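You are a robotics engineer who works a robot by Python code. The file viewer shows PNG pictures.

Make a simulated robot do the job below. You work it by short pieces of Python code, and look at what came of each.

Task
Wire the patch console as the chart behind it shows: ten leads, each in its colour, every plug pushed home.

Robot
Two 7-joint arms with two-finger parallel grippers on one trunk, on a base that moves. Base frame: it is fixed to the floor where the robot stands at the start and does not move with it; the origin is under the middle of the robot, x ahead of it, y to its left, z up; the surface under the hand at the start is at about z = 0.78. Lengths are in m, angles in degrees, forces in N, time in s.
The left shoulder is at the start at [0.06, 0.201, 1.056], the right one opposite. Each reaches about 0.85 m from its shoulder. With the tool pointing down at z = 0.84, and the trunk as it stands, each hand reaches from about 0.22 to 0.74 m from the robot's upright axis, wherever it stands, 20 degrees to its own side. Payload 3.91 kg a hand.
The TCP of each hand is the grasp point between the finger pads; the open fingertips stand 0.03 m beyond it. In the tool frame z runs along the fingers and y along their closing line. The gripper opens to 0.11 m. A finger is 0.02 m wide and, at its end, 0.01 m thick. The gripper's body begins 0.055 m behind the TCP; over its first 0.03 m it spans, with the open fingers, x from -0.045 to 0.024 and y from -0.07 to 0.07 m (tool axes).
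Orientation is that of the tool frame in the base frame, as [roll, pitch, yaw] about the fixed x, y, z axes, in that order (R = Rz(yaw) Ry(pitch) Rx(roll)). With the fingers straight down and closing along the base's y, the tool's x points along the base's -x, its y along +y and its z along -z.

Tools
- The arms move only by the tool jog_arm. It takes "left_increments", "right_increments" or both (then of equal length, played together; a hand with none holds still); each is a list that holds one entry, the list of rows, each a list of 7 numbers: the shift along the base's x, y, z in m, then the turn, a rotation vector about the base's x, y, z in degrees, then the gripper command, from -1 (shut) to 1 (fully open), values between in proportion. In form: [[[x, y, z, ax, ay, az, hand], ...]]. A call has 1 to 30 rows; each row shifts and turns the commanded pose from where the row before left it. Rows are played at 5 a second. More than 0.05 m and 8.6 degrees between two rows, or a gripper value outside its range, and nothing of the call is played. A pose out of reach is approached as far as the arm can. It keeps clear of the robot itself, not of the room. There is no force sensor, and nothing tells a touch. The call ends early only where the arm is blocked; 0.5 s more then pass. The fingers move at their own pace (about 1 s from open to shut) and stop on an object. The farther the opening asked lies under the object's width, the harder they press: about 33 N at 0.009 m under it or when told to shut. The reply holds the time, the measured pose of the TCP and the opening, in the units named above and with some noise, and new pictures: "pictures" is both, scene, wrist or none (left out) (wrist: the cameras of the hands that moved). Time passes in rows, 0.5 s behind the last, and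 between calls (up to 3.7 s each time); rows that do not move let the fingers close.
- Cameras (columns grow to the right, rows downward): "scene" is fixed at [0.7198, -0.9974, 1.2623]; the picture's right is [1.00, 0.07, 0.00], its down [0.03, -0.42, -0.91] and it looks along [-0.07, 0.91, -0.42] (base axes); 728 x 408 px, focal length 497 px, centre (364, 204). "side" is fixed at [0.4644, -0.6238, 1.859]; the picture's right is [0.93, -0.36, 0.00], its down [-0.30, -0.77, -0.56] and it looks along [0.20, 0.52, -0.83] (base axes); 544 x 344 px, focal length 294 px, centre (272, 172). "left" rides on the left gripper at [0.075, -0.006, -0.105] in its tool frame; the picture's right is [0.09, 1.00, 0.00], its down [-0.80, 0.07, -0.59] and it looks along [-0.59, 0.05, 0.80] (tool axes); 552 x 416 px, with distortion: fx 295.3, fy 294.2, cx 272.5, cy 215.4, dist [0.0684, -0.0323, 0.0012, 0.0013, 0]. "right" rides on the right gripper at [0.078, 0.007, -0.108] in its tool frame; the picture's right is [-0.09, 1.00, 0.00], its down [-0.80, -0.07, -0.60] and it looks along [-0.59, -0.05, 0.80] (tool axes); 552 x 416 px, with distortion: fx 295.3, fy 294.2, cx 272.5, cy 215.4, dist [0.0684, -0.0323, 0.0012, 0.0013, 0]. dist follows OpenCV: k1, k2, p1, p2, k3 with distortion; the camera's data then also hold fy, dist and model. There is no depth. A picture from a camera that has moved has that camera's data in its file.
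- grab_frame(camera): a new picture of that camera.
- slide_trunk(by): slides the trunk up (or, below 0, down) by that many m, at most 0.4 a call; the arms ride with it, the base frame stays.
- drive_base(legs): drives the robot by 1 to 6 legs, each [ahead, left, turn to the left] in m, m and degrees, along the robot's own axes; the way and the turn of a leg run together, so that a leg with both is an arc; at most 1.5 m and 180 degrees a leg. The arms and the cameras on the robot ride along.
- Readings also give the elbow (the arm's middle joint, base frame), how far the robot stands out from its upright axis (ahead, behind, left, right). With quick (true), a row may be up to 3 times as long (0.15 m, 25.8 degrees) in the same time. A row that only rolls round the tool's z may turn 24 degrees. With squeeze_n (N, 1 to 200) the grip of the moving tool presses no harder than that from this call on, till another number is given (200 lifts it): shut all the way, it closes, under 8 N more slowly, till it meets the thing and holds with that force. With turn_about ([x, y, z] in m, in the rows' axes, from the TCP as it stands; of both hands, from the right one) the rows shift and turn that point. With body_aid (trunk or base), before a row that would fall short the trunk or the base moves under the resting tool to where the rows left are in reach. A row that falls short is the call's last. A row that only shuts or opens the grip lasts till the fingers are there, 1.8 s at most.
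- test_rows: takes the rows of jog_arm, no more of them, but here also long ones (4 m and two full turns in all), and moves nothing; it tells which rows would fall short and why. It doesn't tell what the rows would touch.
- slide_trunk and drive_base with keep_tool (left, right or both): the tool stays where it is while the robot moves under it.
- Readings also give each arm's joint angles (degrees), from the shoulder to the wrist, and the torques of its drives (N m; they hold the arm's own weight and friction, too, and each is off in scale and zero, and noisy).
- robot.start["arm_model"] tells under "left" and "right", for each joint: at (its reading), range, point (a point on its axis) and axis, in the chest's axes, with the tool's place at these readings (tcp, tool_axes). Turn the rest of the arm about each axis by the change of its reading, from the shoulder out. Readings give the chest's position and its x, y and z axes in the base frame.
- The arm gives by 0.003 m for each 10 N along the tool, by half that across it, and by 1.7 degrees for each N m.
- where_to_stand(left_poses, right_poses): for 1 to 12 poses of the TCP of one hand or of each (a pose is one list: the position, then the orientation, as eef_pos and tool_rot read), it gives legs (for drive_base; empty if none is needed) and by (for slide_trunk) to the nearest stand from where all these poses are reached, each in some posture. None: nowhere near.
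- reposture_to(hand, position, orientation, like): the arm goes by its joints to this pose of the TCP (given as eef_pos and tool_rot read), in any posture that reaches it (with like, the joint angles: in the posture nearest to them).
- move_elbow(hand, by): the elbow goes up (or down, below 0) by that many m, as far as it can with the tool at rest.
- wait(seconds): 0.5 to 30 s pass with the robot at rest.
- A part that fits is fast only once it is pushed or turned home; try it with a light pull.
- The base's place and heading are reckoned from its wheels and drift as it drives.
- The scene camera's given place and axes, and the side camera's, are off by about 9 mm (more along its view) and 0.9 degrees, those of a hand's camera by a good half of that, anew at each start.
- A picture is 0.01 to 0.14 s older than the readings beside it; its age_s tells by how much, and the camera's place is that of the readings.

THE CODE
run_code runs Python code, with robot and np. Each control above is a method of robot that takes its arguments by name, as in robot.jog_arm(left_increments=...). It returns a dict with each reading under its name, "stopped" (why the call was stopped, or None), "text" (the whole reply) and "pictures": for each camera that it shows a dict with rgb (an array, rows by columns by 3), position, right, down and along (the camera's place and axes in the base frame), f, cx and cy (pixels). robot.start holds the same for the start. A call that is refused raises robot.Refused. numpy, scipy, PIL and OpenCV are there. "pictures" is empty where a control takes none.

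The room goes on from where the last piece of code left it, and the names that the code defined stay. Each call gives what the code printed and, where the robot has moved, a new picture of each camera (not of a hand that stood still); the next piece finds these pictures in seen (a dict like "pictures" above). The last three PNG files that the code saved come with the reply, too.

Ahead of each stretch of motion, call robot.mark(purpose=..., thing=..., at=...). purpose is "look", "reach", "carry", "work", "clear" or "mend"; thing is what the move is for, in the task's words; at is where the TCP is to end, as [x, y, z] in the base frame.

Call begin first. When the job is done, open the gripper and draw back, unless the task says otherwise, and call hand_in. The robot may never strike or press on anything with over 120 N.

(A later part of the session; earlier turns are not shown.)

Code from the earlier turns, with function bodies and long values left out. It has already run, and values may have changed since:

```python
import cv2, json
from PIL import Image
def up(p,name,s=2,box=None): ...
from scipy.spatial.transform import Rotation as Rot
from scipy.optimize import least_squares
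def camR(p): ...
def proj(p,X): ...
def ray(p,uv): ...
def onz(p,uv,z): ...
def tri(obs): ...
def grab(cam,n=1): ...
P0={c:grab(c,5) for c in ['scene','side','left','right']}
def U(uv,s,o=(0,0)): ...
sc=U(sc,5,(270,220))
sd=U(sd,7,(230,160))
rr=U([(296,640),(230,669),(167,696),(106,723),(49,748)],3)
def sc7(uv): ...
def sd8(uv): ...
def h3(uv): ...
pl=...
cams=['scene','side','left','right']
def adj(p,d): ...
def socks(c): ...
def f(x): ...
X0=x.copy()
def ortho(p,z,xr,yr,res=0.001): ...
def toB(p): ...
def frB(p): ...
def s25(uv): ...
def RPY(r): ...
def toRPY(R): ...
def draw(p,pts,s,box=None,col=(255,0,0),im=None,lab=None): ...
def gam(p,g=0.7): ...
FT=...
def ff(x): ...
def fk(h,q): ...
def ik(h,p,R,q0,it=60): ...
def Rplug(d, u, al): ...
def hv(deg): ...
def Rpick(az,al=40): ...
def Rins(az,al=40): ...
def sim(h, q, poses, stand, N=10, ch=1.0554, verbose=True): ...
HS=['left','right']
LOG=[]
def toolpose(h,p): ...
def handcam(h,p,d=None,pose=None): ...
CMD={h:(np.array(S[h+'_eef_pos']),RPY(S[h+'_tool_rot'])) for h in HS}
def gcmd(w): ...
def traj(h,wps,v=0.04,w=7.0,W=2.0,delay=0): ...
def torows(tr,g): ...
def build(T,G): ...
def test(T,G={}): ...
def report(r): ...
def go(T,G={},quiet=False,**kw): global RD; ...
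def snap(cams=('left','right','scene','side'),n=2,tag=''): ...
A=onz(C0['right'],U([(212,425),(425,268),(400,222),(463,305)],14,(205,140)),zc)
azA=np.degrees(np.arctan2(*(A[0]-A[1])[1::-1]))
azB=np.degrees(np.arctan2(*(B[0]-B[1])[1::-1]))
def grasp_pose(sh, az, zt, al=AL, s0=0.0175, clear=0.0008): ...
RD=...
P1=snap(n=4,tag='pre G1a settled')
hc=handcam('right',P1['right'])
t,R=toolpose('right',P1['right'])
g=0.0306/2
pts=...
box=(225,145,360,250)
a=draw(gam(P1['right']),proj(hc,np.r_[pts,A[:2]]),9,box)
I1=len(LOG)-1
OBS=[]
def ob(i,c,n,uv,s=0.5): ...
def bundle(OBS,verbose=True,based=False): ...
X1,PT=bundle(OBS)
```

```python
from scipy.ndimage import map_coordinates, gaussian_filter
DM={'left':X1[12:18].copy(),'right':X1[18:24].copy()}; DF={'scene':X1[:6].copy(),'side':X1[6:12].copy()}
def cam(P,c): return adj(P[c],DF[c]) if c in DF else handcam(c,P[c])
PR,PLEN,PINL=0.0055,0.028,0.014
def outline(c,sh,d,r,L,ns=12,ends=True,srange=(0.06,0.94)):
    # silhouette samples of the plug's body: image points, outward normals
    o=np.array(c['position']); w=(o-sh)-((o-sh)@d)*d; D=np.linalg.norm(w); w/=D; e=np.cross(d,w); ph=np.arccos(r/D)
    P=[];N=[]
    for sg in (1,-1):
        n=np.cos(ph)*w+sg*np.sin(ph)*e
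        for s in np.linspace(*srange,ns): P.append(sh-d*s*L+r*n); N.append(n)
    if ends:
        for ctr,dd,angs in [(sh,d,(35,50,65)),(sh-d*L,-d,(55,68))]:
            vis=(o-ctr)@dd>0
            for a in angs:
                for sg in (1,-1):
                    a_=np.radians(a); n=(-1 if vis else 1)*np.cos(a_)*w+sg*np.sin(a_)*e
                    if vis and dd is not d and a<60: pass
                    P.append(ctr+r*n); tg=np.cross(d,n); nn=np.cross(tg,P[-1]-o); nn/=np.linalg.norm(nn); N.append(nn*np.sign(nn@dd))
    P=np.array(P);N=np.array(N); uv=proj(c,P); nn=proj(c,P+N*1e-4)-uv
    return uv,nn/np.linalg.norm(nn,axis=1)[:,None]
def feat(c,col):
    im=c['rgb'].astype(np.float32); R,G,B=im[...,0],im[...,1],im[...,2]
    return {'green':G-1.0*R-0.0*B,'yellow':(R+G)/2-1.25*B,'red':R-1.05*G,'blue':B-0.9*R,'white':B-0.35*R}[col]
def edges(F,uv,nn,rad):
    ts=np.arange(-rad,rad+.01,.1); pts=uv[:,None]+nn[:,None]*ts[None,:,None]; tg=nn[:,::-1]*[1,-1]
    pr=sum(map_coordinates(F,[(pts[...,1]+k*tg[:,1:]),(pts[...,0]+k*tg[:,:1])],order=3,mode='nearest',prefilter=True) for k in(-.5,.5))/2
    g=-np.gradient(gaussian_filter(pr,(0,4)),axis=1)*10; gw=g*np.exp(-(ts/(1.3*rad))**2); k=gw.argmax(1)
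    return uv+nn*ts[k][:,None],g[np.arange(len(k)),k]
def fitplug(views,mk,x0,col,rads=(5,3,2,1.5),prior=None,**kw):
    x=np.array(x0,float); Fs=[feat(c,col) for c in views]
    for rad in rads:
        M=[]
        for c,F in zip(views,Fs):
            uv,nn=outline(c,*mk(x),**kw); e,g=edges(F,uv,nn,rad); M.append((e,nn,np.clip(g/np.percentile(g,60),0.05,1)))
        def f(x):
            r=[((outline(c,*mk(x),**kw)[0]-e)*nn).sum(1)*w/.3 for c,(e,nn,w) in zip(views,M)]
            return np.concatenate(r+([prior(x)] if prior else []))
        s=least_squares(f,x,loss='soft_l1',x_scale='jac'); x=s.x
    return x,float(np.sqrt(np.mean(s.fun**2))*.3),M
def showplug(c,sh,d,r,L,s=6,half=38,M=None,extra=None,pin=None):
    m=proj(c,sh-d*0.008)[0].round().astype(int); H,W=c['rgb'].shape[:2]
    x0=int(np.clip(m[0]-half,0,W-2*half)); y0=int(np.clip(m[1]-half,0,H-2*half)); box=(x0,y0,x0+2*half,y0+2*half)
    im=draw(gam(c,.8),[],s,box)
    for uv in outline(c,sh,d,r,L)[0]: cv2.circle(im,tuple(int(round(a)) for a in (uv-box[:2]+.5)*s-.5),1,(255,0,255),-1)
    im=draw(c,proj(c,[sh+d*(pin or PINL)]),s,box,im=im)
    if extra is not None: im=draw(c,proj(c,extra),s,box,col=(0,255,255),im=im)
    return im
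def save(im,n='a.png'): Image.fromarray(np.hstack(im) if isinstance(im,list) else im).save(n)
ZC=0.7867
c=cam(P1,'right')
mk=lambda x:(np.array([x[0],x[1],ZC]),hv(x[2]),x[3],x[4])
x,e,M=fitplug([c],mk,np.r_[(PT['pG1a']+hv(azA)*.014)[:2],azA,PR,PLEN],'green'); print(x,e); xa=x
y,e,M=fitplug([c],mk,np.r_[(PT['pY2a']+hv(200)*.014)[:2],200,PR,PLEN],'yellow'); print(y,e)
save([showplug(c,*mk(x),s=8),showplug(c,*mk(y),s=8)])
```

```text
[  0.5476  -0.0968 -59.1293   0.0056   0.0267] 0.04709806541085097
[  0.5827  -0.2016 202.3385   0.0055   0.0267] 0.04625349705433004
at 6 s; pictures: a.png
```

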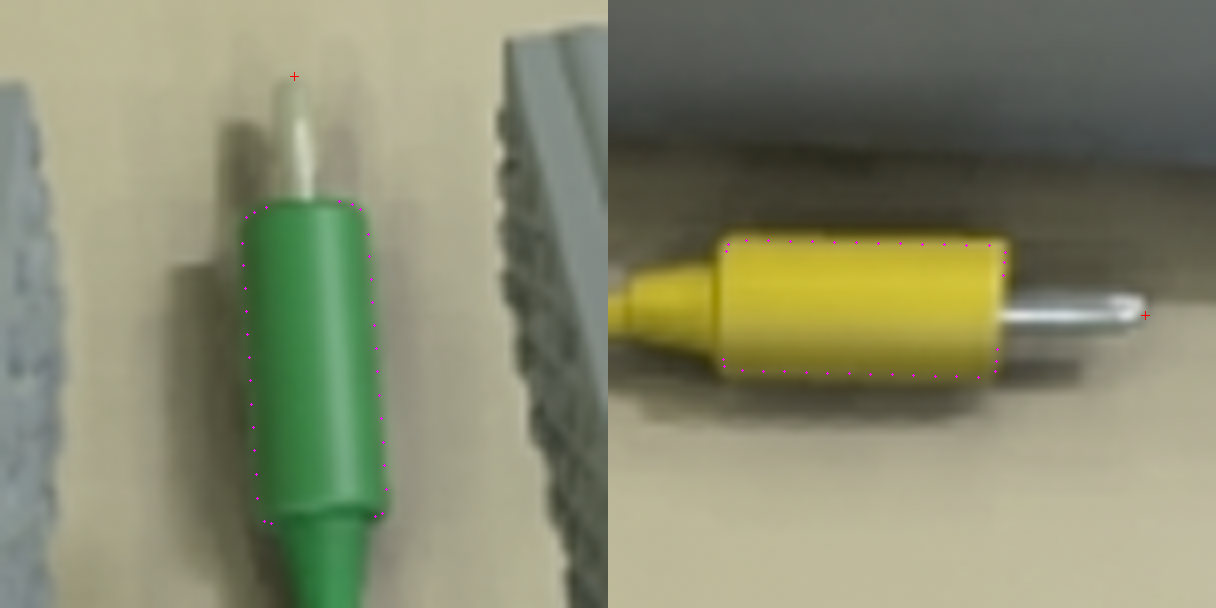

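```python
PR,PLEN=0.0056,0.027; ZT=ZC-PR
CORN=np.array([-0.0095,0,0.0304])
def rebase(P):
    for h in HS:
        if h in P: CMD[h]=toolpose(h,P[h])
def grip(hs,w,**kw):
    if isinstance(hs,str): hs=[hs]
    return go({h:[CMD[h],CMD[h]] for h in hs},{h:gcmd(w) for h in hs},**kw)
rebase(P1)
gp,gR=grasp_pose([xa[0],xa[1],ZC],xa[2],ZT,s0=0.018)
robot.mark(purpose='reach',thing='right plug of the first green lead',at=list(map(float,gp)))
go({'right':traj('right',[(gp+[0,0,0.012],gR,0.02),(gp,gR,0.008)])})
P2=snap(('right','scene'),tag='at G1a')
print(toolpose('right',P2['right'])[0]-gp,RD['right_joint torques'],LOG[I1]['rd']['right_joint torques'])
c2=cam(P2,'right')
mk4=lambda x:(np.array([x[0],x[1],x[3]]),hv(x[2]),PR,PLEN)
x,e,M=fitplug([c2],mk,xa,'green'); print(x,e)
y2,e,M=fitplug([c2,c],mk4,np.r_[y[:3],ZC],'yellow'); print(y2,e)
save([showplug(c2,*mk(x),s=6,half=50),draw(gam(P2['scene']),[],12,(285,190,335,240))])
```

```text
t 7.7 6 rows
left err mm [0.1 0.1 1.6] deg [-0.  -0.1  0. ] gap 0.1099 q [  5. -12.  -1. 107. -20.  84.  -4.]
right err mm [ 2.1 -2.3 -0.3] deg [-0.1  0.   0.3] gap 0.0306 q [-35.  75. -10.  83. -70.  64. -36.]
[ 0.0006 -0.0012 -0.0001] [-5.12, -17.14, 2.1, -2.95, -0.23, 0.85, 0.1] [-4.81, -16.75, 2.19, -2.98, -0.34, 0.76, 0.06]
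[  0.5479  -0.0973 -58.9594   0.0056   0.0274] 0.0924263189018633
[  0.5821  -0.2006 202.952    0.7883] 0.12519953546186915
at 8 s; pictures: scene, right, side, a.png
```

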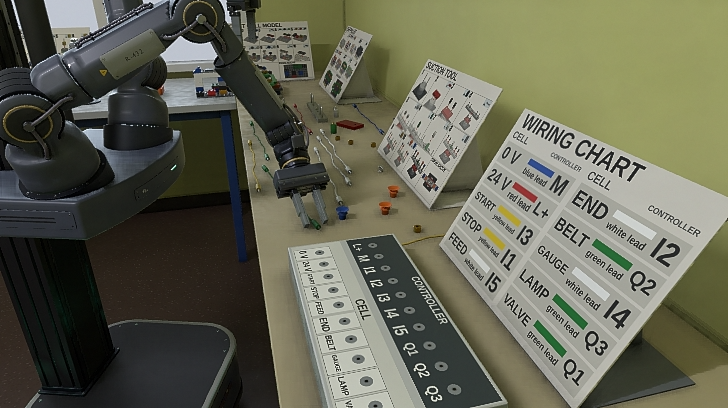

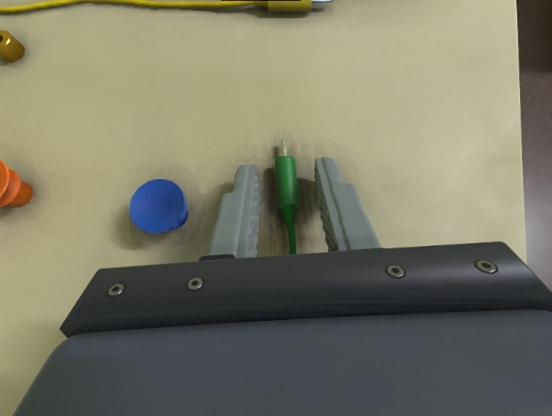

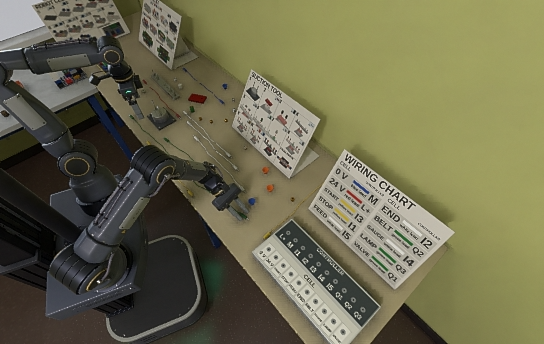

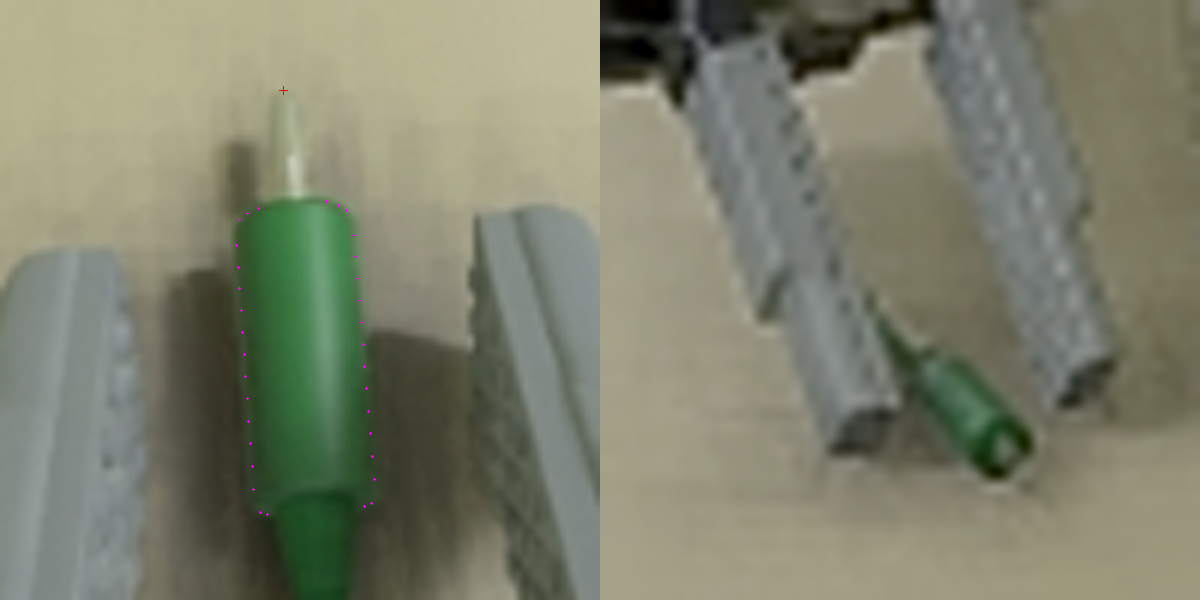

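```python
grip('right',0.0)
P3=snap(('right','scene'),tag='closed G1a')
t,R=toolpose('right',P3['right']); print(t-gp,RD['right_joint torques'])
c3=cam(P3,'right')
x,e,M=fitplug([c3],mk,x,'green',rads=(3,2,1.5)); print(x,e)
sh=np.r_[x[:2],ZC]; print(R.T@(sh-t),R.T@hv(x[2]))
save([showplug(c3,*mk(x),s=6,half=50),draw(gam(P3['scene']),[],12,(285,190,335,240))])
```

```text
t 8.7 1 rows
left err mm [0.2 0.1 1.6] deg [-0.  -0.1  0. ] gap 0.1099 q [  5. -12.  -1. 107. -20.  84.  -4.]
right err mm [ 2.  -2.4 -0. ] deg [-0.1  0.2  0.1] gap 0.0105 q [-35.  75. -10.  83. -70.  64. -36.]
[ 0.0005 -0.0013  0.0003] [-4.72, -17.47, 2.0, -2.46, -0.3, 0.83, 0.08]
[  0.5476  -0.0979 -59.598    0.0051   0.0281] 0.157121340549809
[0.0054 0.0003 0.041 ] [0.6437 0.01   0.7652]
at 9 s; pictures: scene, right, side, a.png
```

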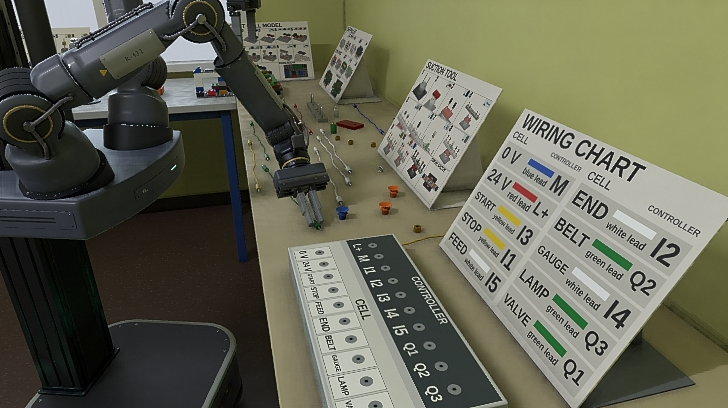

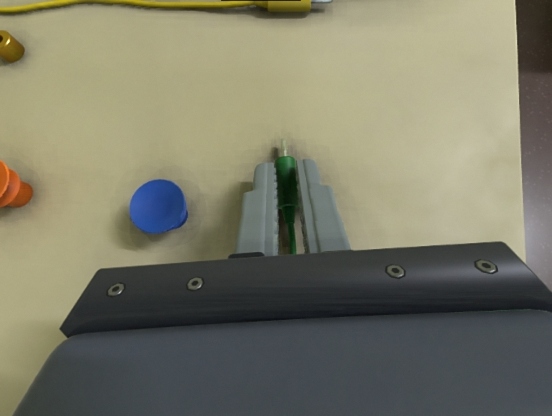

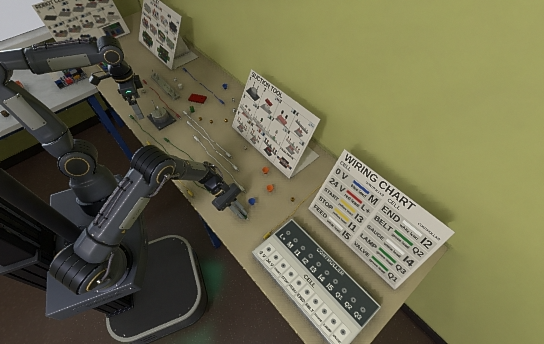

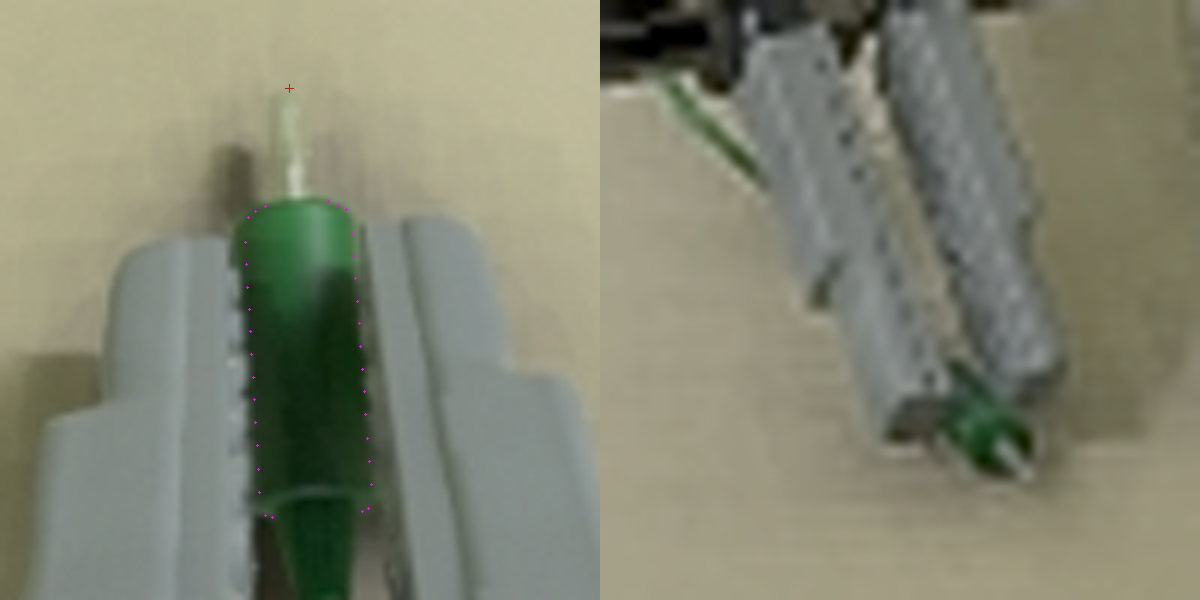

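```python
from scipy.spatial import cKDTree
TH=X1[27]; RB=Rot.from_euler('z',TH).as_matrix(); THd=np.degrees(TH)
def boxpts(x,y,z,st=0.01):
    g=[np.linspace(a,b,max(2,int(np.ceil((b-a)/st))+1)) for a,b in (x,y,z)]
    P=np.array(np.meshgrid(*g)).reshape(3,-1).T
    m=np.zeros(len(P),bool)
    for j,(a,b) in enumerate((x,y,z)): m|=np.isclose(P[:,j],a)|np.isclose(P[:,j],b)
    return P[m]
cyl=np.array([[r*np.cos(a),r*np.sin(a),z] for z in np.arange(-0.25,-0.105,.012) for r in [0.038 if z>-0.165 else 0.052] for a in np.linspace(0,2*np.pi,20,endpoint=False)])
BODY=np.r_[boxpts((-.024,.024),(-.066,.066),(-.11,-.055)),boxpts((-.047,-.024),(-.03,.03),(-.11,-.068)),boxpts((.075,.103),(-.025,.025),(-.135,-.1)),boxpts((.04,.075),(-.012,.012),(-.125,-.115)),cyl]
FING=boxpts((-.011,.011),(-.03,.03),(-.055,.015))
HAND=np.r_[BODY,FING]
def chartpts(n0,v0,v1): return np.array([[n0+0.15*t,v,0.781+0.265*t] for t in np.linspace(0,1,30) for v in np.arange(v0,v1+.005,.01)])
ENV={'wchart':chartpts(.695,-.83,-.41),'schart':chartpts(.742,-.25,.165),'chart3':chartpts(.748,.757,1.17),'console':boxpts((.405,.604),(-.826,-.408),(.781,.826)),
 'bench':boxpts((.353,.972),(-.87,.91),(.76,.781),.02),'wall':boxpts((.975,.98),(-1,1),(.78,1.4),.02),
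 'cups':np.concatenate([boxpts((a-.013,a+.013),(b-.013,b+.013),(.781,.804)) for a,b in [(.541,-.239),(.638,-.24),(.685,-.156)]])}
ENVT={k:cKDTree(frB(v)) for k,v in ENV.items()}
def clearance(T,shift=np.zeros(3)):
    N=max(len(t) for t in T.values()); out={}
    for i in range(N):
        W={}
        for h in HS:
            p,R=(T[h][min(i,len(T[h])-1)] if h in T else CMD[h]); W[h]=HAND@R.T+p
            if h in T:
                for k,tr in ENVT.items():
                    d=tr.query(W[h][:len(BODY)]+shift,distance_upper_bound=0.1)[0].min()
                    if d<out.get(h[0]+'-'+k,(0.07,))[0]: out[h[0]+'-'+k]=(round(float(d),3),i)
        d=cKDTree(W['left']).query(W['right'])[0].min()
        if d<out.get('hands',(9,))[0]: out['hands']=(round(float(d),3),i)
    print(out)
HOLD={'right':dict(sh=R.T@(sh-t)*[1,0,1],d=np.array([np.sin(np.radians(40)),0,np.cos(np.radians(40))]),col='green')}
def plugpose(h,sh,R): return np.array(sh,float)-R@HOLD[h]['sh'],R
rebase(P3)
p0,R0=CMD['right']
Tr=traj('right',[(p0+[0,0,0.025],R0,0.02),plugpose('right',frB([0.47,-0.195,0.845]),Rins(-70))])
shb=PT['pG1b']+hv(azB)*PLEN/2
gpl,gRl=grasp_pose(shb,azB,ZT,s0=0.018)
Tl=traj('left',[(gpl+[0,0,0.05],gRl)],v=0.035,delay=8)
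T={'right':Tr,'left':Tl}; clearance(T); r=test(T)
clearance({'right':[Tr[-1]],'left':[(gpl,gRl)]})
```

```text
{'r-bench': (0.036, 0), 'r-cups': (0.055, 0), 'hands': (0.087, 21)}
21 rows: every row is in reach
{'l-bench': (0.036, 0), 'hands': (0.081, 0)}
at 9 s; pictures: scene, side
```

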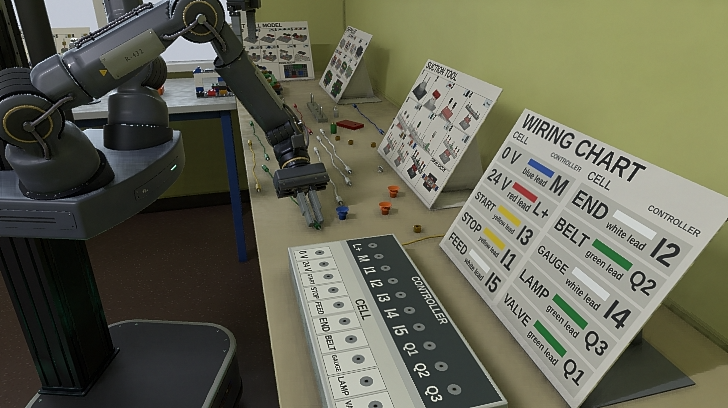

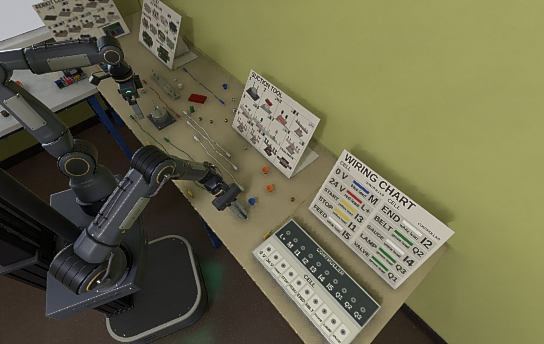

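```python
robot.mark(purpose='reach',thing='left plug of the first green lead',at=list(map(float,gpl)))
go(T,{'left':gcmd(0.03)})
P4=snap(tag='pre G1b',n=3); I4=len(LOG)-1
for h in HS: print(h,toolpose(h,P4[h])[0]-CMD[h][0])
c=cam(P4,'left')
x,e,M=fitplug([c],mk,np.r_[shb[:2],azB,PR,PLEN],'green'); print(x,e,shb); xb=x
cr=cam(P4,'right'); t,R=toolpose('right',P4['right'])
save([showplug(c,*mk(x),s=6,half=50),showplug(cr,t+R@HOLD['right']['sh'],R@HOLD['right']['d'],PR,PLEN,s=6,half=50)])
```

```text
t 14.1 21 rows
left err mm [-1.3 -1.5  2.3] deg [-0.2 -0.1 -0.3] gap 0.0303 q [-11.  56.   4. 104. -48.  84.  -3.]
right err mm [ 3.4 -1.9 -0.4] deg [-0.1 -0.  -0.1] gap 0.0105 q [ 19.  62.  37.  79. -16.  59. -94.]
left [-0.0023 -0.0011  0.0018]
right [ 0.0012 -0.0018  0.0009]
[  0.3411   0.2434 123.9938   0.0056   0.0282] 0.06221355489569061 [0.3412 0.2429 0.7867]
at 14 s; pictures: scene, right, left, side, a.png
```

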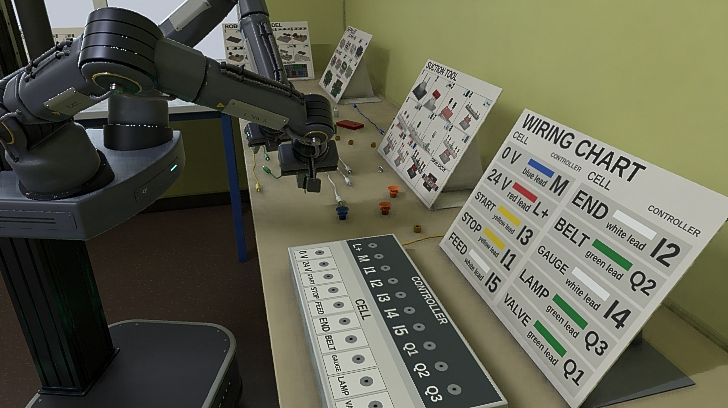

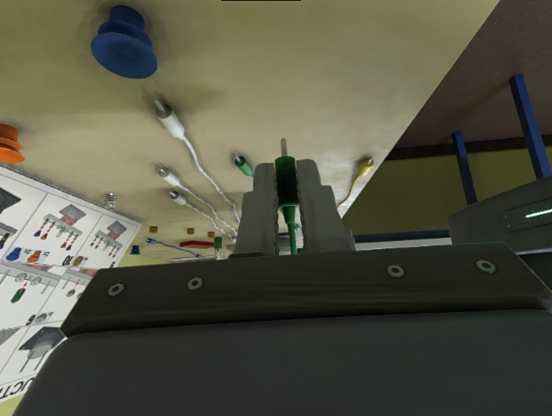

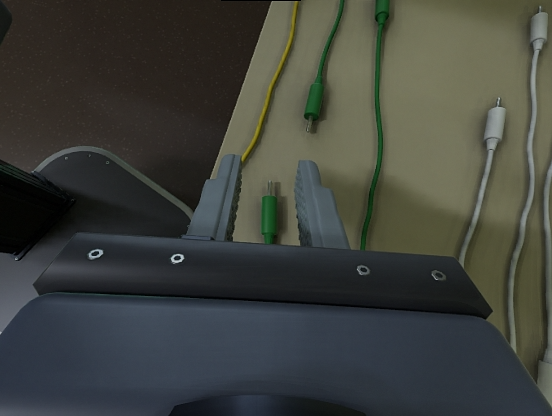

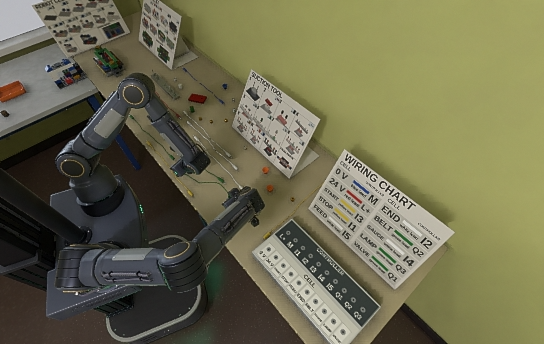

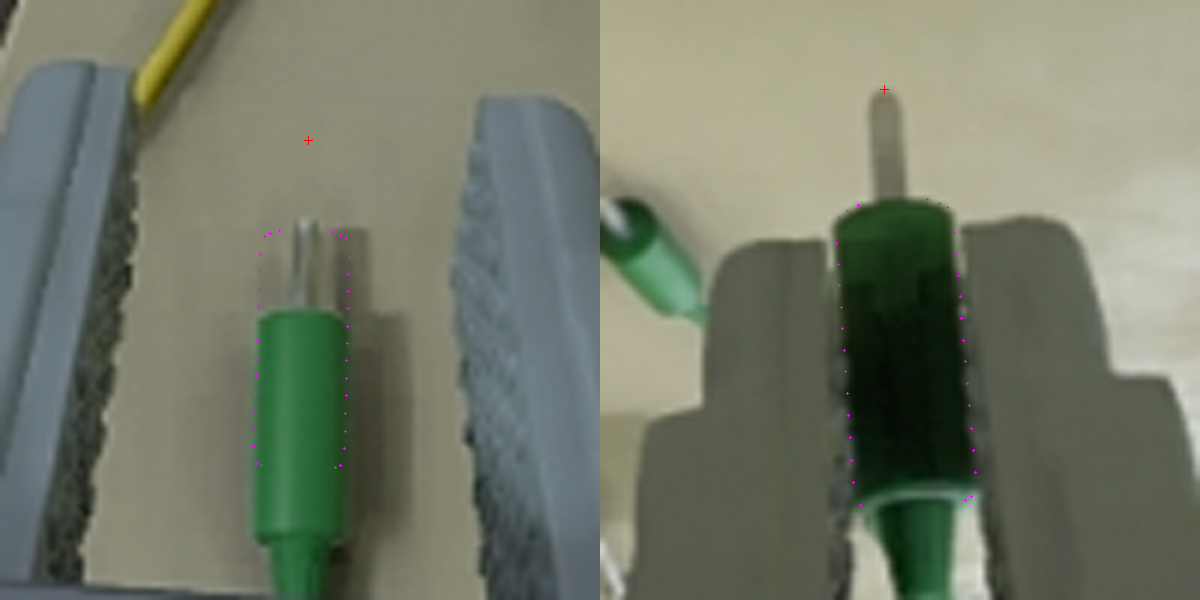

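```python
def findplug(c,sh,az,col,rng=0.02,daz=12,zc=None):
    zc=zc or ZC; F=gaussian_filter(feat(c,col),0.8); best=(-1e9,)
    for a in np.arange(az-daz,az+daz+.1,4):
        uv,nn=outline(c,np.r_[sh[:2],zc],hv(a),PR,PLEN,ns=6); m=proj(c,np.r_[sh[:2],zc]-hv(a)*.0135)[0]
        g=np.arange(-rng,rng+1e-6,0.001); D=np.array(np.meshgrid(g,g)).reshape(2,-1).T
        off=proj(c,np.c_[D+sh[:2],np.full(len(D),zc)]-hv(a)*.0135)-m
        pi=uv[None]-1.5*nn[None]+off[:,None]; po=uv[None]+1.5*nn[None]+off[:,None]
        dd=map_coordinates(F,[pi[...,1],pi[...,0]],order=1,mode='nearest')-map_coordinates(F,[po[...,1],po[...,0]],order=1,mode='nearest')
        s=np.sign(dd)*np.sqrt(np.abs(dd)); s=s.sum(1); k=s.argmax()
        if s[k]>best[0]: best=(s[k],D[k]+sh[:2],a)
    mk_=lambda x:(np.array([x[0],x[1],zc]),hv(x[2]),x[3],x[4])
    x,e,M=fitplug([c],mk_,np.r_[best[1],best[2],PR,PLEN],col,rads=(3,2,1.5),prior=lambda x:np.array([(x[3]-PR)/.0005,(x[4]-PLEN)/.001]))
    return x,e
COL={'G':'green','Y':'yellow','W':'white','R':'red','B':'blue'}
def azof(n):
    if n=='Y2a': return 202.5
    o=n[:-1]+('b' if n[-1]=='a' else 'a'); d=PT['p'+n]-PT['p'+o]; return np.degrees(np.arctan2(d[1],d[0]))
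ims=[]
for n in ['G3a','W1b','W2b']:
    x,e=findplug(c,PT['p'+n]+hv(azof(n))*.0135,azof(n),COL[n[0]],0.01); ctr=np.r_[x[:2],ZC]-hv(x[2])*x[4]/2
    print(n,x,e,ctr-PT['p'+n]); ob(I4,'left','p'+n,proj(c,ctr)[0],.4); ims.append(showplug(c,*mk(x),s=4))
    c0=cam(P0,'left')
    if n!='W2b':
        x,e=findplug(c0,PT['p'+n]+hv(azof(n))*.0135,azof(n),COL[n[0]],0.01); ctr=np.r_[x[:2],ZC]-hv(x[2])*x[4]/2; print('  start',x,e,proj(c0,ctr)[0]-pl[n]['left'])
xb,e=findplug(c,shb,azB,'green'); print(xb,e); ims.append(showplug(c,*mk(xb),s=4))
save(ims)
t,R=toolpose('left',P4['left']); g=0.0303/2+X1[32]
pts=np.array([[sx*.0095,sy*g,.0304] for sy in (-1,1) for sx in (1,-1)])@R.T+t
save([draw(gam(c),proj(c,pts),7,(205,140,325,215)),draw(gam(P4['scene']),proj(cam(P4,'scene'),pts),7,(235,120,310,195))],'b.png')
```

```text
G3a [  0.3342   0.3099 -67.1439   0.0056   0.027 ] 0.06284196396069426 [-0.0012 -0.0001 -0.    ]
  start [  0.3346   0.3093 -67.4142   0.0055   0.0274] 0.051564463021877595 [-0.3196 -0.6169]
W1b [  0.4546   0.4062 108.3424   0.0057   0.0267] 0.13031124813083475 [-0.0012  0.0009 -0.    ]
  start [  0.4556   0.4054 107.8795   0.0054   0.0276] 0.08462155369068837 [-0.1595 -0.3083]
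W2b [  0.4441   0.5174 111.3633   0.0056   0.0272] 0.13474901843433998 [-0.0005 -0.0004 -0.    ]
[  0.347    0.2346 124.2168   0.0056   0.0269] 0.048141434826680866
at 14 s; pictures: a.png, b.png
```

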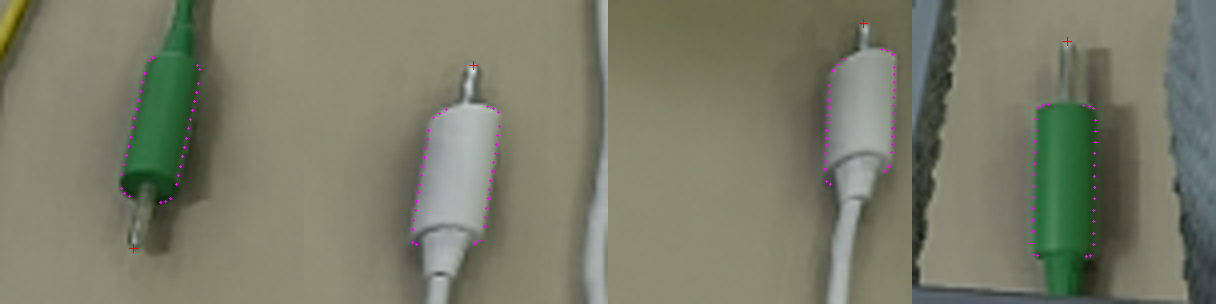

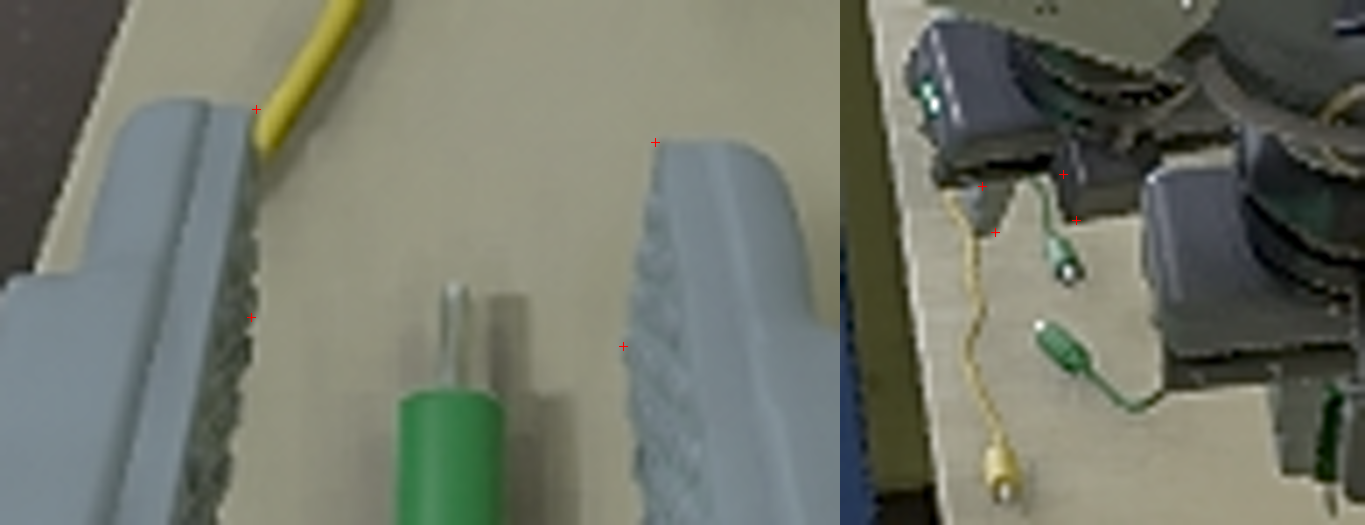

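```python
ob(I4,'left','Fl0',U((250,107),7,(205,140)),.4); ob(I4,'left','Fl2',U((660,143),7,(205,140)),.4)
X1,PT=bundle(OBS)
def setcal(X):
    global DM,DF,ZC,ZT,TH,RB,THd
    DM={'left':X[12:18].copy(),'right':X[18:24].copy()}; DF={'scene':X[:6].copy(),'side':X[6:12].copy()}; ZC=X[30]; ZT=ZC-PR
setcal(X1)
c=cam(P4,'left'); xb,e=findplug(c,xb,xb[2],'green',0.005); print(xb,e)
rebase(P4)
gp,gR=grasp_pose([xb[0],xb[1],ZC],xb[2],ZT,s0=0.0185)
robot.mark(purpose='reach',thing='left plug of the first green lead',at=list(map(float,gp)))
go({'left':traj('left',[(gp+[0,0,0.012],gR,0.02),(gp,gR,0.008)])},{'left':gcmd(0.024)})
P5=snap(('left',),tag='at G1b'); t,R=toolpose('left',P5['left'])
print(t-gp,RD['left_joint torques'],P4['rd']['left_joint torques'])
c=cam(P5,'left'); x,e=findplug(c,xb,xb[2],'green',0.005); print(x,e,R.T@(np.r_[x[:2],ZC]-t))
save([showplug(c,*mk(x),s=6,half=50)])
```

```text
rms 0.5731260168370305
[[-0.0036 -0.0024  0.0015 -0.0045  0.0024  0.005 ]
 [ 0.0006  0.0002 -0.0092  0.0155  0.0089 -0.0099]
 [ 0.0063  0.0018 -0.015   0.004  -0.0029 -0.0012]
 [ 0.0031 -0.0072 -0.0066 -0.0026 -0.0022  0.006 ]]
[ 0.5786 -0.2637  0.8257  0.3404  0.0387  0.0953  0.7872  0.0095  0.0008  0.0302] 
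 [0.0005 0.0006 0.0006 0.0015 0.0001 0.0004 0.0006 0.0001 0.0001 0.0003]
[0.0004 0.0003 0.0005 0.0015 0.0014 0.0013 0.0004 0.0003 0.0005 0.0013 0.0015 0.0014]
[]
[  0.3472   0.2344 124.2746   0.0056   0.0269] 0.04818910067378052
t 15.9 6 rows
left err mm [ 1.6  2.3 -0.4] deg [ 0.1 -0.2 -0. ] gap 0.0244 q [ -9.  64.   2.  97. -49.  80.  -1.]
right err mm [ 2.2 -0.2 -1.4] deg [-0.2 -0.  -0.1] gap 0.0105 q [ 19.  62.  37.  79. -16.  59. -94.]
[ 0.0018  0.0033 -0.001 ] [-7.76, -9.71, 1.83, -1.68, -0.11, 0.9, -0.01] [-7.08, -9.39, 1.77, -1.79, -0.17, 0.81, 0.05]
[  0.3487   0.2353 124.4763   0.0057   0.0273] 0.1282496778307933 [ 0.0055 -0.0016  0.0394]
at 16 s; pictures: scene, left, side, a.png
```

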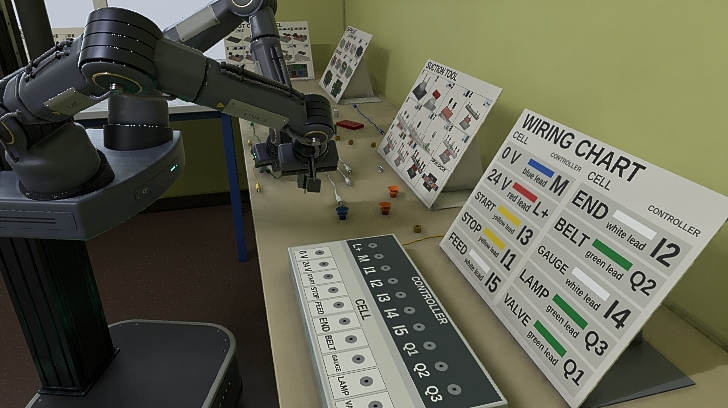

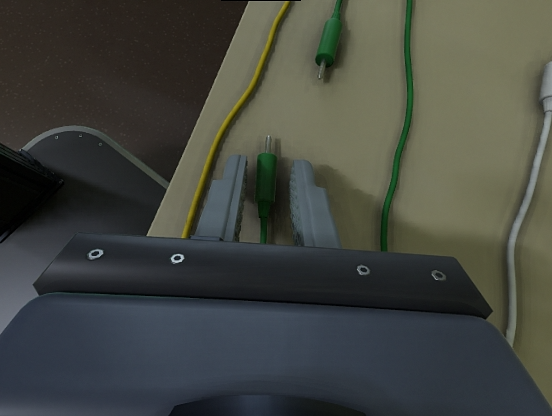

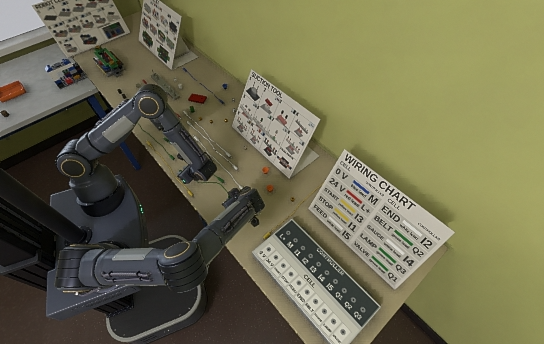

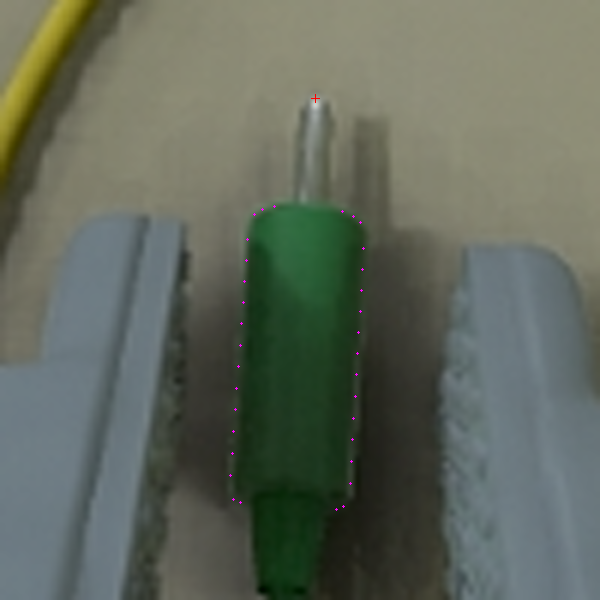

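```python
grip('left',0.0)
P6=snap(('left','right'),tag='closed G1b'); t,R=toolpose('left',P6['left'])
c=cam(P6,'left'); x,e=findplug(c,x,x[2],'green',0.004,4); shl=R.T@(np.r_[x[:2],ZC]-t); print(x,e,shl,R.T@hv(x[2]))
D40=np.array([np.sin(np.radians(40)),0,np.cos(np.radians(40))])
HOLD['left']=dict(sh=shl*[1,0,1],d=D40.copy(),col='green')
save([showplug(c,t+R@HOLD['left']['sh'],R@D40,PR,PLEN,s=6,half=50)])
SK=socks(X1[24:30]); print(toB(SK[[8,19]]))
ql,qr=RD['left_joint angles'],RD['right_joint angles']
st=(0,0,-THd)
ql=sim('left',ql,[((0.46,0.03,0.98),Rins(95))],st); qr=sim('right',qr,[((0.42,-0.17,0.98),Rins(-150))],st)
for st in [(-0.02,-0.62,0),(-0.02,-0.55,-10),(-0.04,-0.5,-THd),(0.0,-0.5,-THd)]:
    print(st)
    sim('right',qr,[((0.435,-0.76,0.87),Rins(-160))],st); sim('left',ql,[((0.552,-0.765,0.87),Rins(95))],st)
```

```text
t 16.6 1 rows
left err mm [1.5 1.9 0. ] deg [ 0.1 -0.1  0.1] gap 0.0108 q [ -9.  64.   2.  97. -49.  81.  -1.]
right err mm [ 2.2 -0.1 -1.4] deg [-0.2 -0.  -0.1] gap 0.0105 q [ 19.  62.  37.  79. -16.  59. -94.]
[  0.3495   0.2365 124.4765   0.005    0.0278] 0.16263327901824812 [ 0.0056 -0.      0.0403] [ 0.6396 -0.0038  0.7687]
[[ 0.4578 -0.7512  0.8257]
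 [ 0.5531 -0.7898  0.8257]]
left [0.46 0.03 0.98] [ 54.  22.  50. 118.   3.  34. -79.] step 13 err 0.0002 min j6 34 elbow [0.26 0.34 1.31]
right [ 0.42 -0.17  0.98] [-12.  26.   8. 119.  -3.   8. -33.] step 11 err 0.0001 min j6 8 elbow [ 0.1  -0.33  1.35]
(-0.02, -0.62, 0)
right [ 0.435 -0.76   0.87 ] [ -7.  37.  -7. 130.   3. -24. -26.] step 3 err 0.0 min j6 1 elbow [ 0.24 -0.89  1.32]
left [ 0.552 -0.765  0.87 ] [ -6.  73.  29.  66. -16.  36. -60.] step 10 err 0.0 min j6 25 elbow [ 0.36 -0.42  1.16]
(-0.02, -0.55, -10)
right [ 0.435 -0.76   0.87 ] [  3.  38.   3. 123.  -4. -15. -33.] step 2 err 0.0 min j6 0 elbow [ 0.19 -0.89  1.3 ]
left [ 0.552 -0.765  0.87 ] [ -5.  70.  25.  67. -14.  31. -55.] step 9 err 0.0 min j6 24 elbow [ 0.39 -0.4   1.17]
(-0.04, -0.5, np.float64(-19.466428139411967))
right [ 0.435 -0.76   0.87 ] [  4.  45.   9. 109.  -6.  -4. -38.] step 2 err 0.0 min j6 0 elbow [ 0.14 -0.88  1.28]
left [ 0.552 -0.765  0.87 ] [ -0.  69.  23.  64. -13.  31. -52.] step 9 err 0.0 min j6 24 elbow [ 0.39 -0.4   1.17]
(0.0, -0.5, np.float64(-19.466428139411967))
right [ 0.435 -0.76   0.87 ] [  7.  41.  10. 117.  -8.  -8. -38.] step 2 err 0.0 min j6 1 elbow [ 0.16 -0.89  1.29]
left [ 0.552 -0.765  0.87 ] [ -2.  65.  21.  75. -12.  24. -50.] step 9 err 0.0 min j6 21 elbow [ 0.42 -0.4   1.19]
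at 17 s; pictures: scene, left, side, a.png
```

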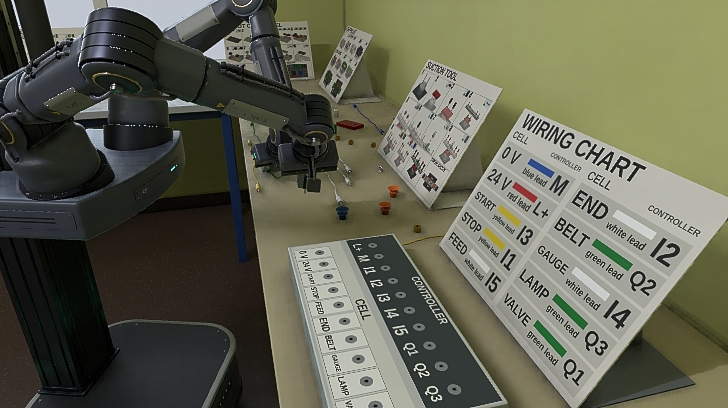

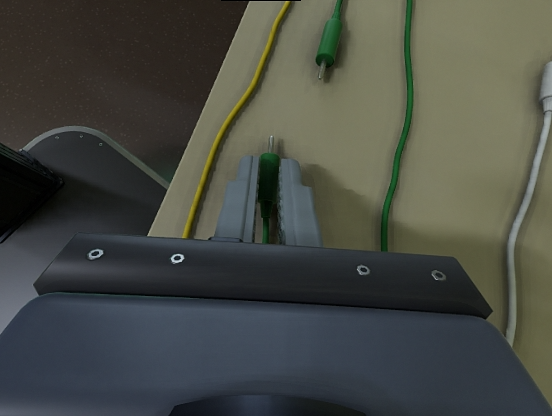

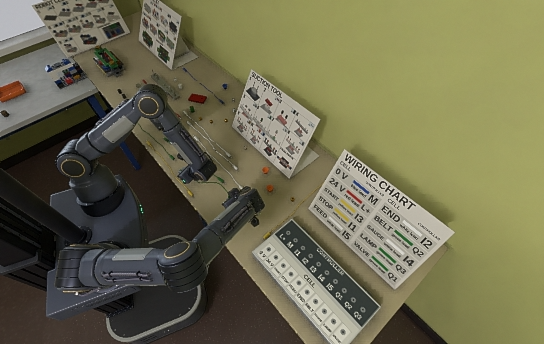

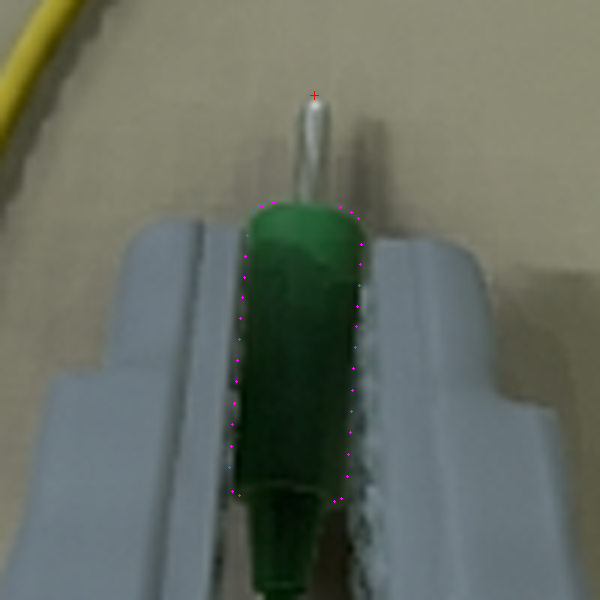

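```python
def stand():
    x,y,hd=RD['robot x, y, heading']; return np.array([x,y,0.]),hd
def robpose(h,p,az):
    # plug shoulder at p in the robot's own axes, hand leaning to az
    o,hd=stand(); Rz=Rot.from_euler('z',hd,degrees=True).as_matrix()
    return plugpose(h,o+Rz@np.array(p),Rins(az+hd))
def plugdist(T):
    N=max(len(t) for t in T.values()); d=[]
    for i in range(N):
        e=[]
        for h in HS:
            p,R=(T[h][min(i,len(T[h])-1)] if h in T else CMD[h]); e.append(p+R@(HOLD[h]['sh']-HOLD[h]['d']*.045))
        d.append(np.linalg.norm(e[0]-e[1]))
    print('cable span',np.round(d,2))
p0,R0=CMD['left']
Tl=traj('left',[(p0+[0.005,-0.008,0.04],R0,0.025),robpose('left',(0.56,-0.10,0.96),95)],v=0.035)
Tr=traj('right',[robpose('right',(0.47,-0.16,0.96),-160)],w=6,delay=2)
T={'left':Tl,'right':Tr}; clearance(T); plugdist(T)
rows,N=build(T,{}); print(robot.test_rows(**{h+'_increments':[rows[h]] for h in rows})['text'])
```

```text
{'l-bench': (0.036, 0), 'hands': (0.067, 15)}
cable span [0.28 0.28 0.27 0.25 0.23 0.21 0.19 0.17 0.16 0.14 0.12 0.11 0.1  0.09 0.09 0.09 0.09 0.1  0.11 0.11]
every row is in reach
at 17 s; pictures: scene, side
```

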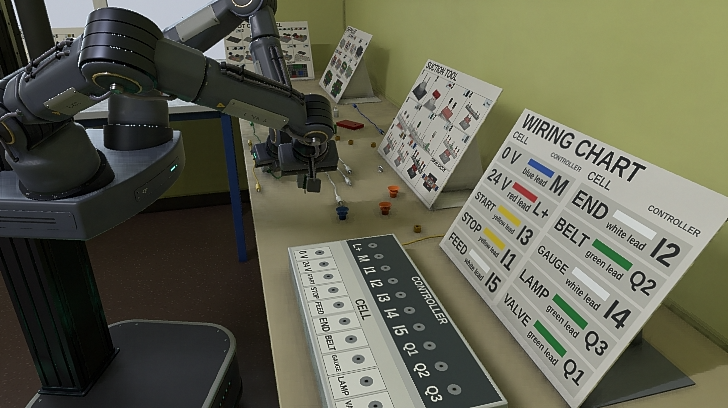

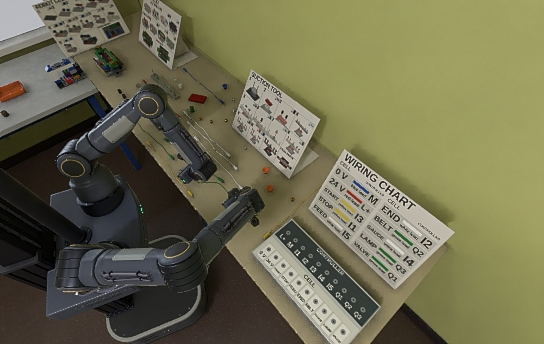

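```python
robot.mark(purpose='carry',thing='first green lead (LAMP to Q3)',at=list(map(float,Tl[-1][0])))
go(T)
P7=snap(tag='carry G1',n=2)
save([draw(gam(P7['scene']),[],4,(220,20,420,220)),draw(gam(P7['side']),[],8,(180,130,280,230))])
```

```text
t 21.0 19 rows
left err mm [ 2.1  1.8 -0.8] deg [0.  0.  0.6] gap 0.0107 q [  5.  58.  45.  75. -27.  48. -49.]
right err mm [-0.1 -0.5 -0.1] deg [-0.2  0.   0.2] gap 0.0105 q [-33.  12. -30. 129.  -4.   4. -18.]
at 21 s; pictures: scene, right, left, side, a.png
```

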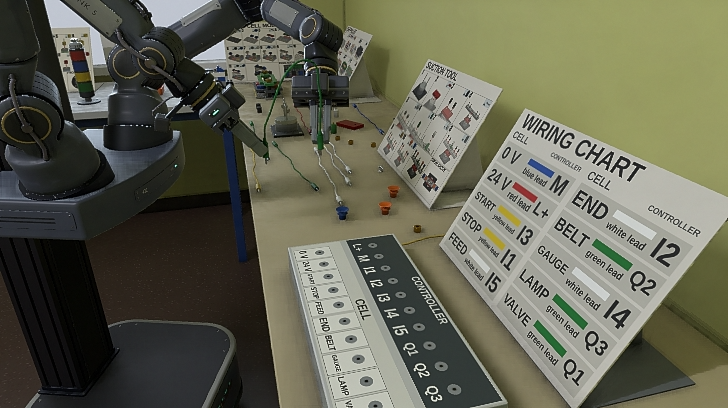

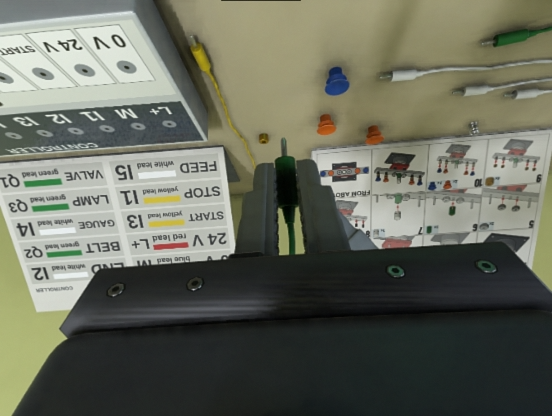

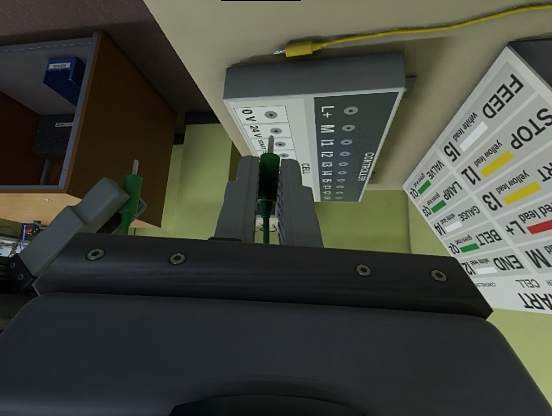

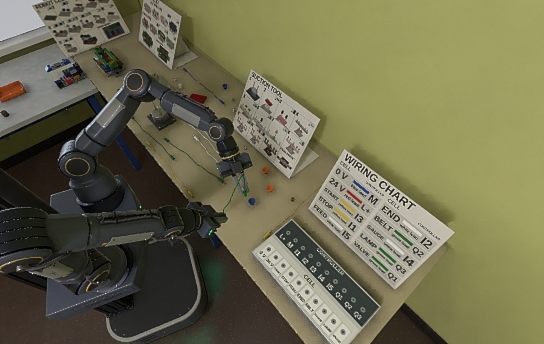

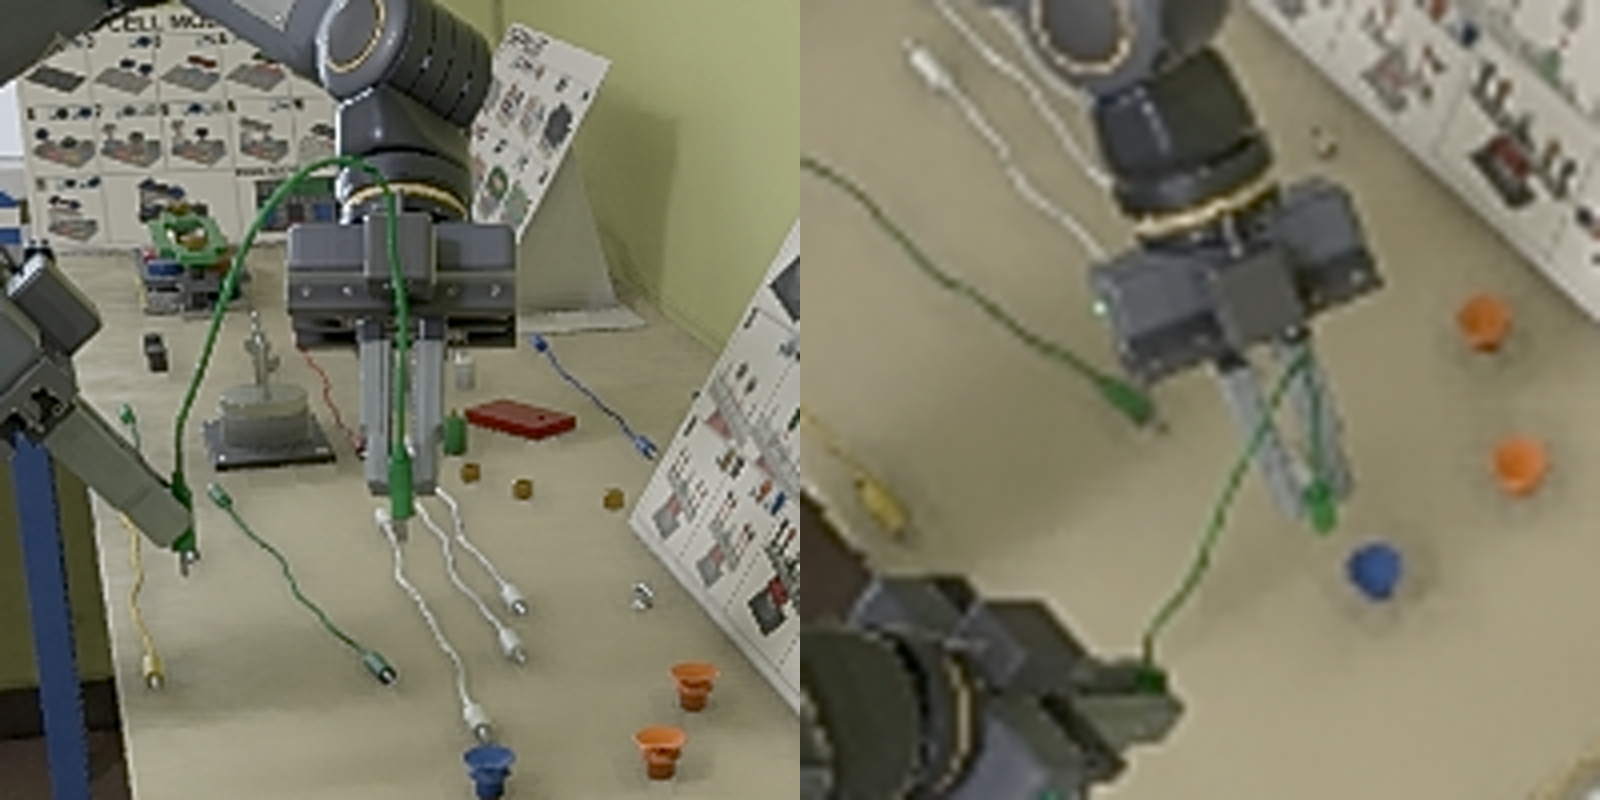

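```python
I7=len(LOG)-1
cl,cr=cam(P7,'left'),cam(P7,'right')
print('cabinet',toB(onz(cl,[(100,33),(0,47),(160,50)],0)))
def heldpose(h,P):
    t,R=toolpose(h,P[h]); return t+R@HOLD[h]['sh'],R@HOLD[h]['d']
save([draw(cr,proj(cr,SK),6,(0,40,190,150))],'a.png')
save([draw(cl,proj(cl,SK),6,(230,95,380,205)),showplug(gam(cl),*heldpose('right',P7),PR,PLEN,s=6,half=55)],'b.png')
```

```text
cabinet [[-0.4645 -1.0532  0.    ]
 [-1.0173 -1.0742  0.    ]
 [-0.2493 -1.1667  0.    ]]
at 21 s; pictures: a.png, b.png
```

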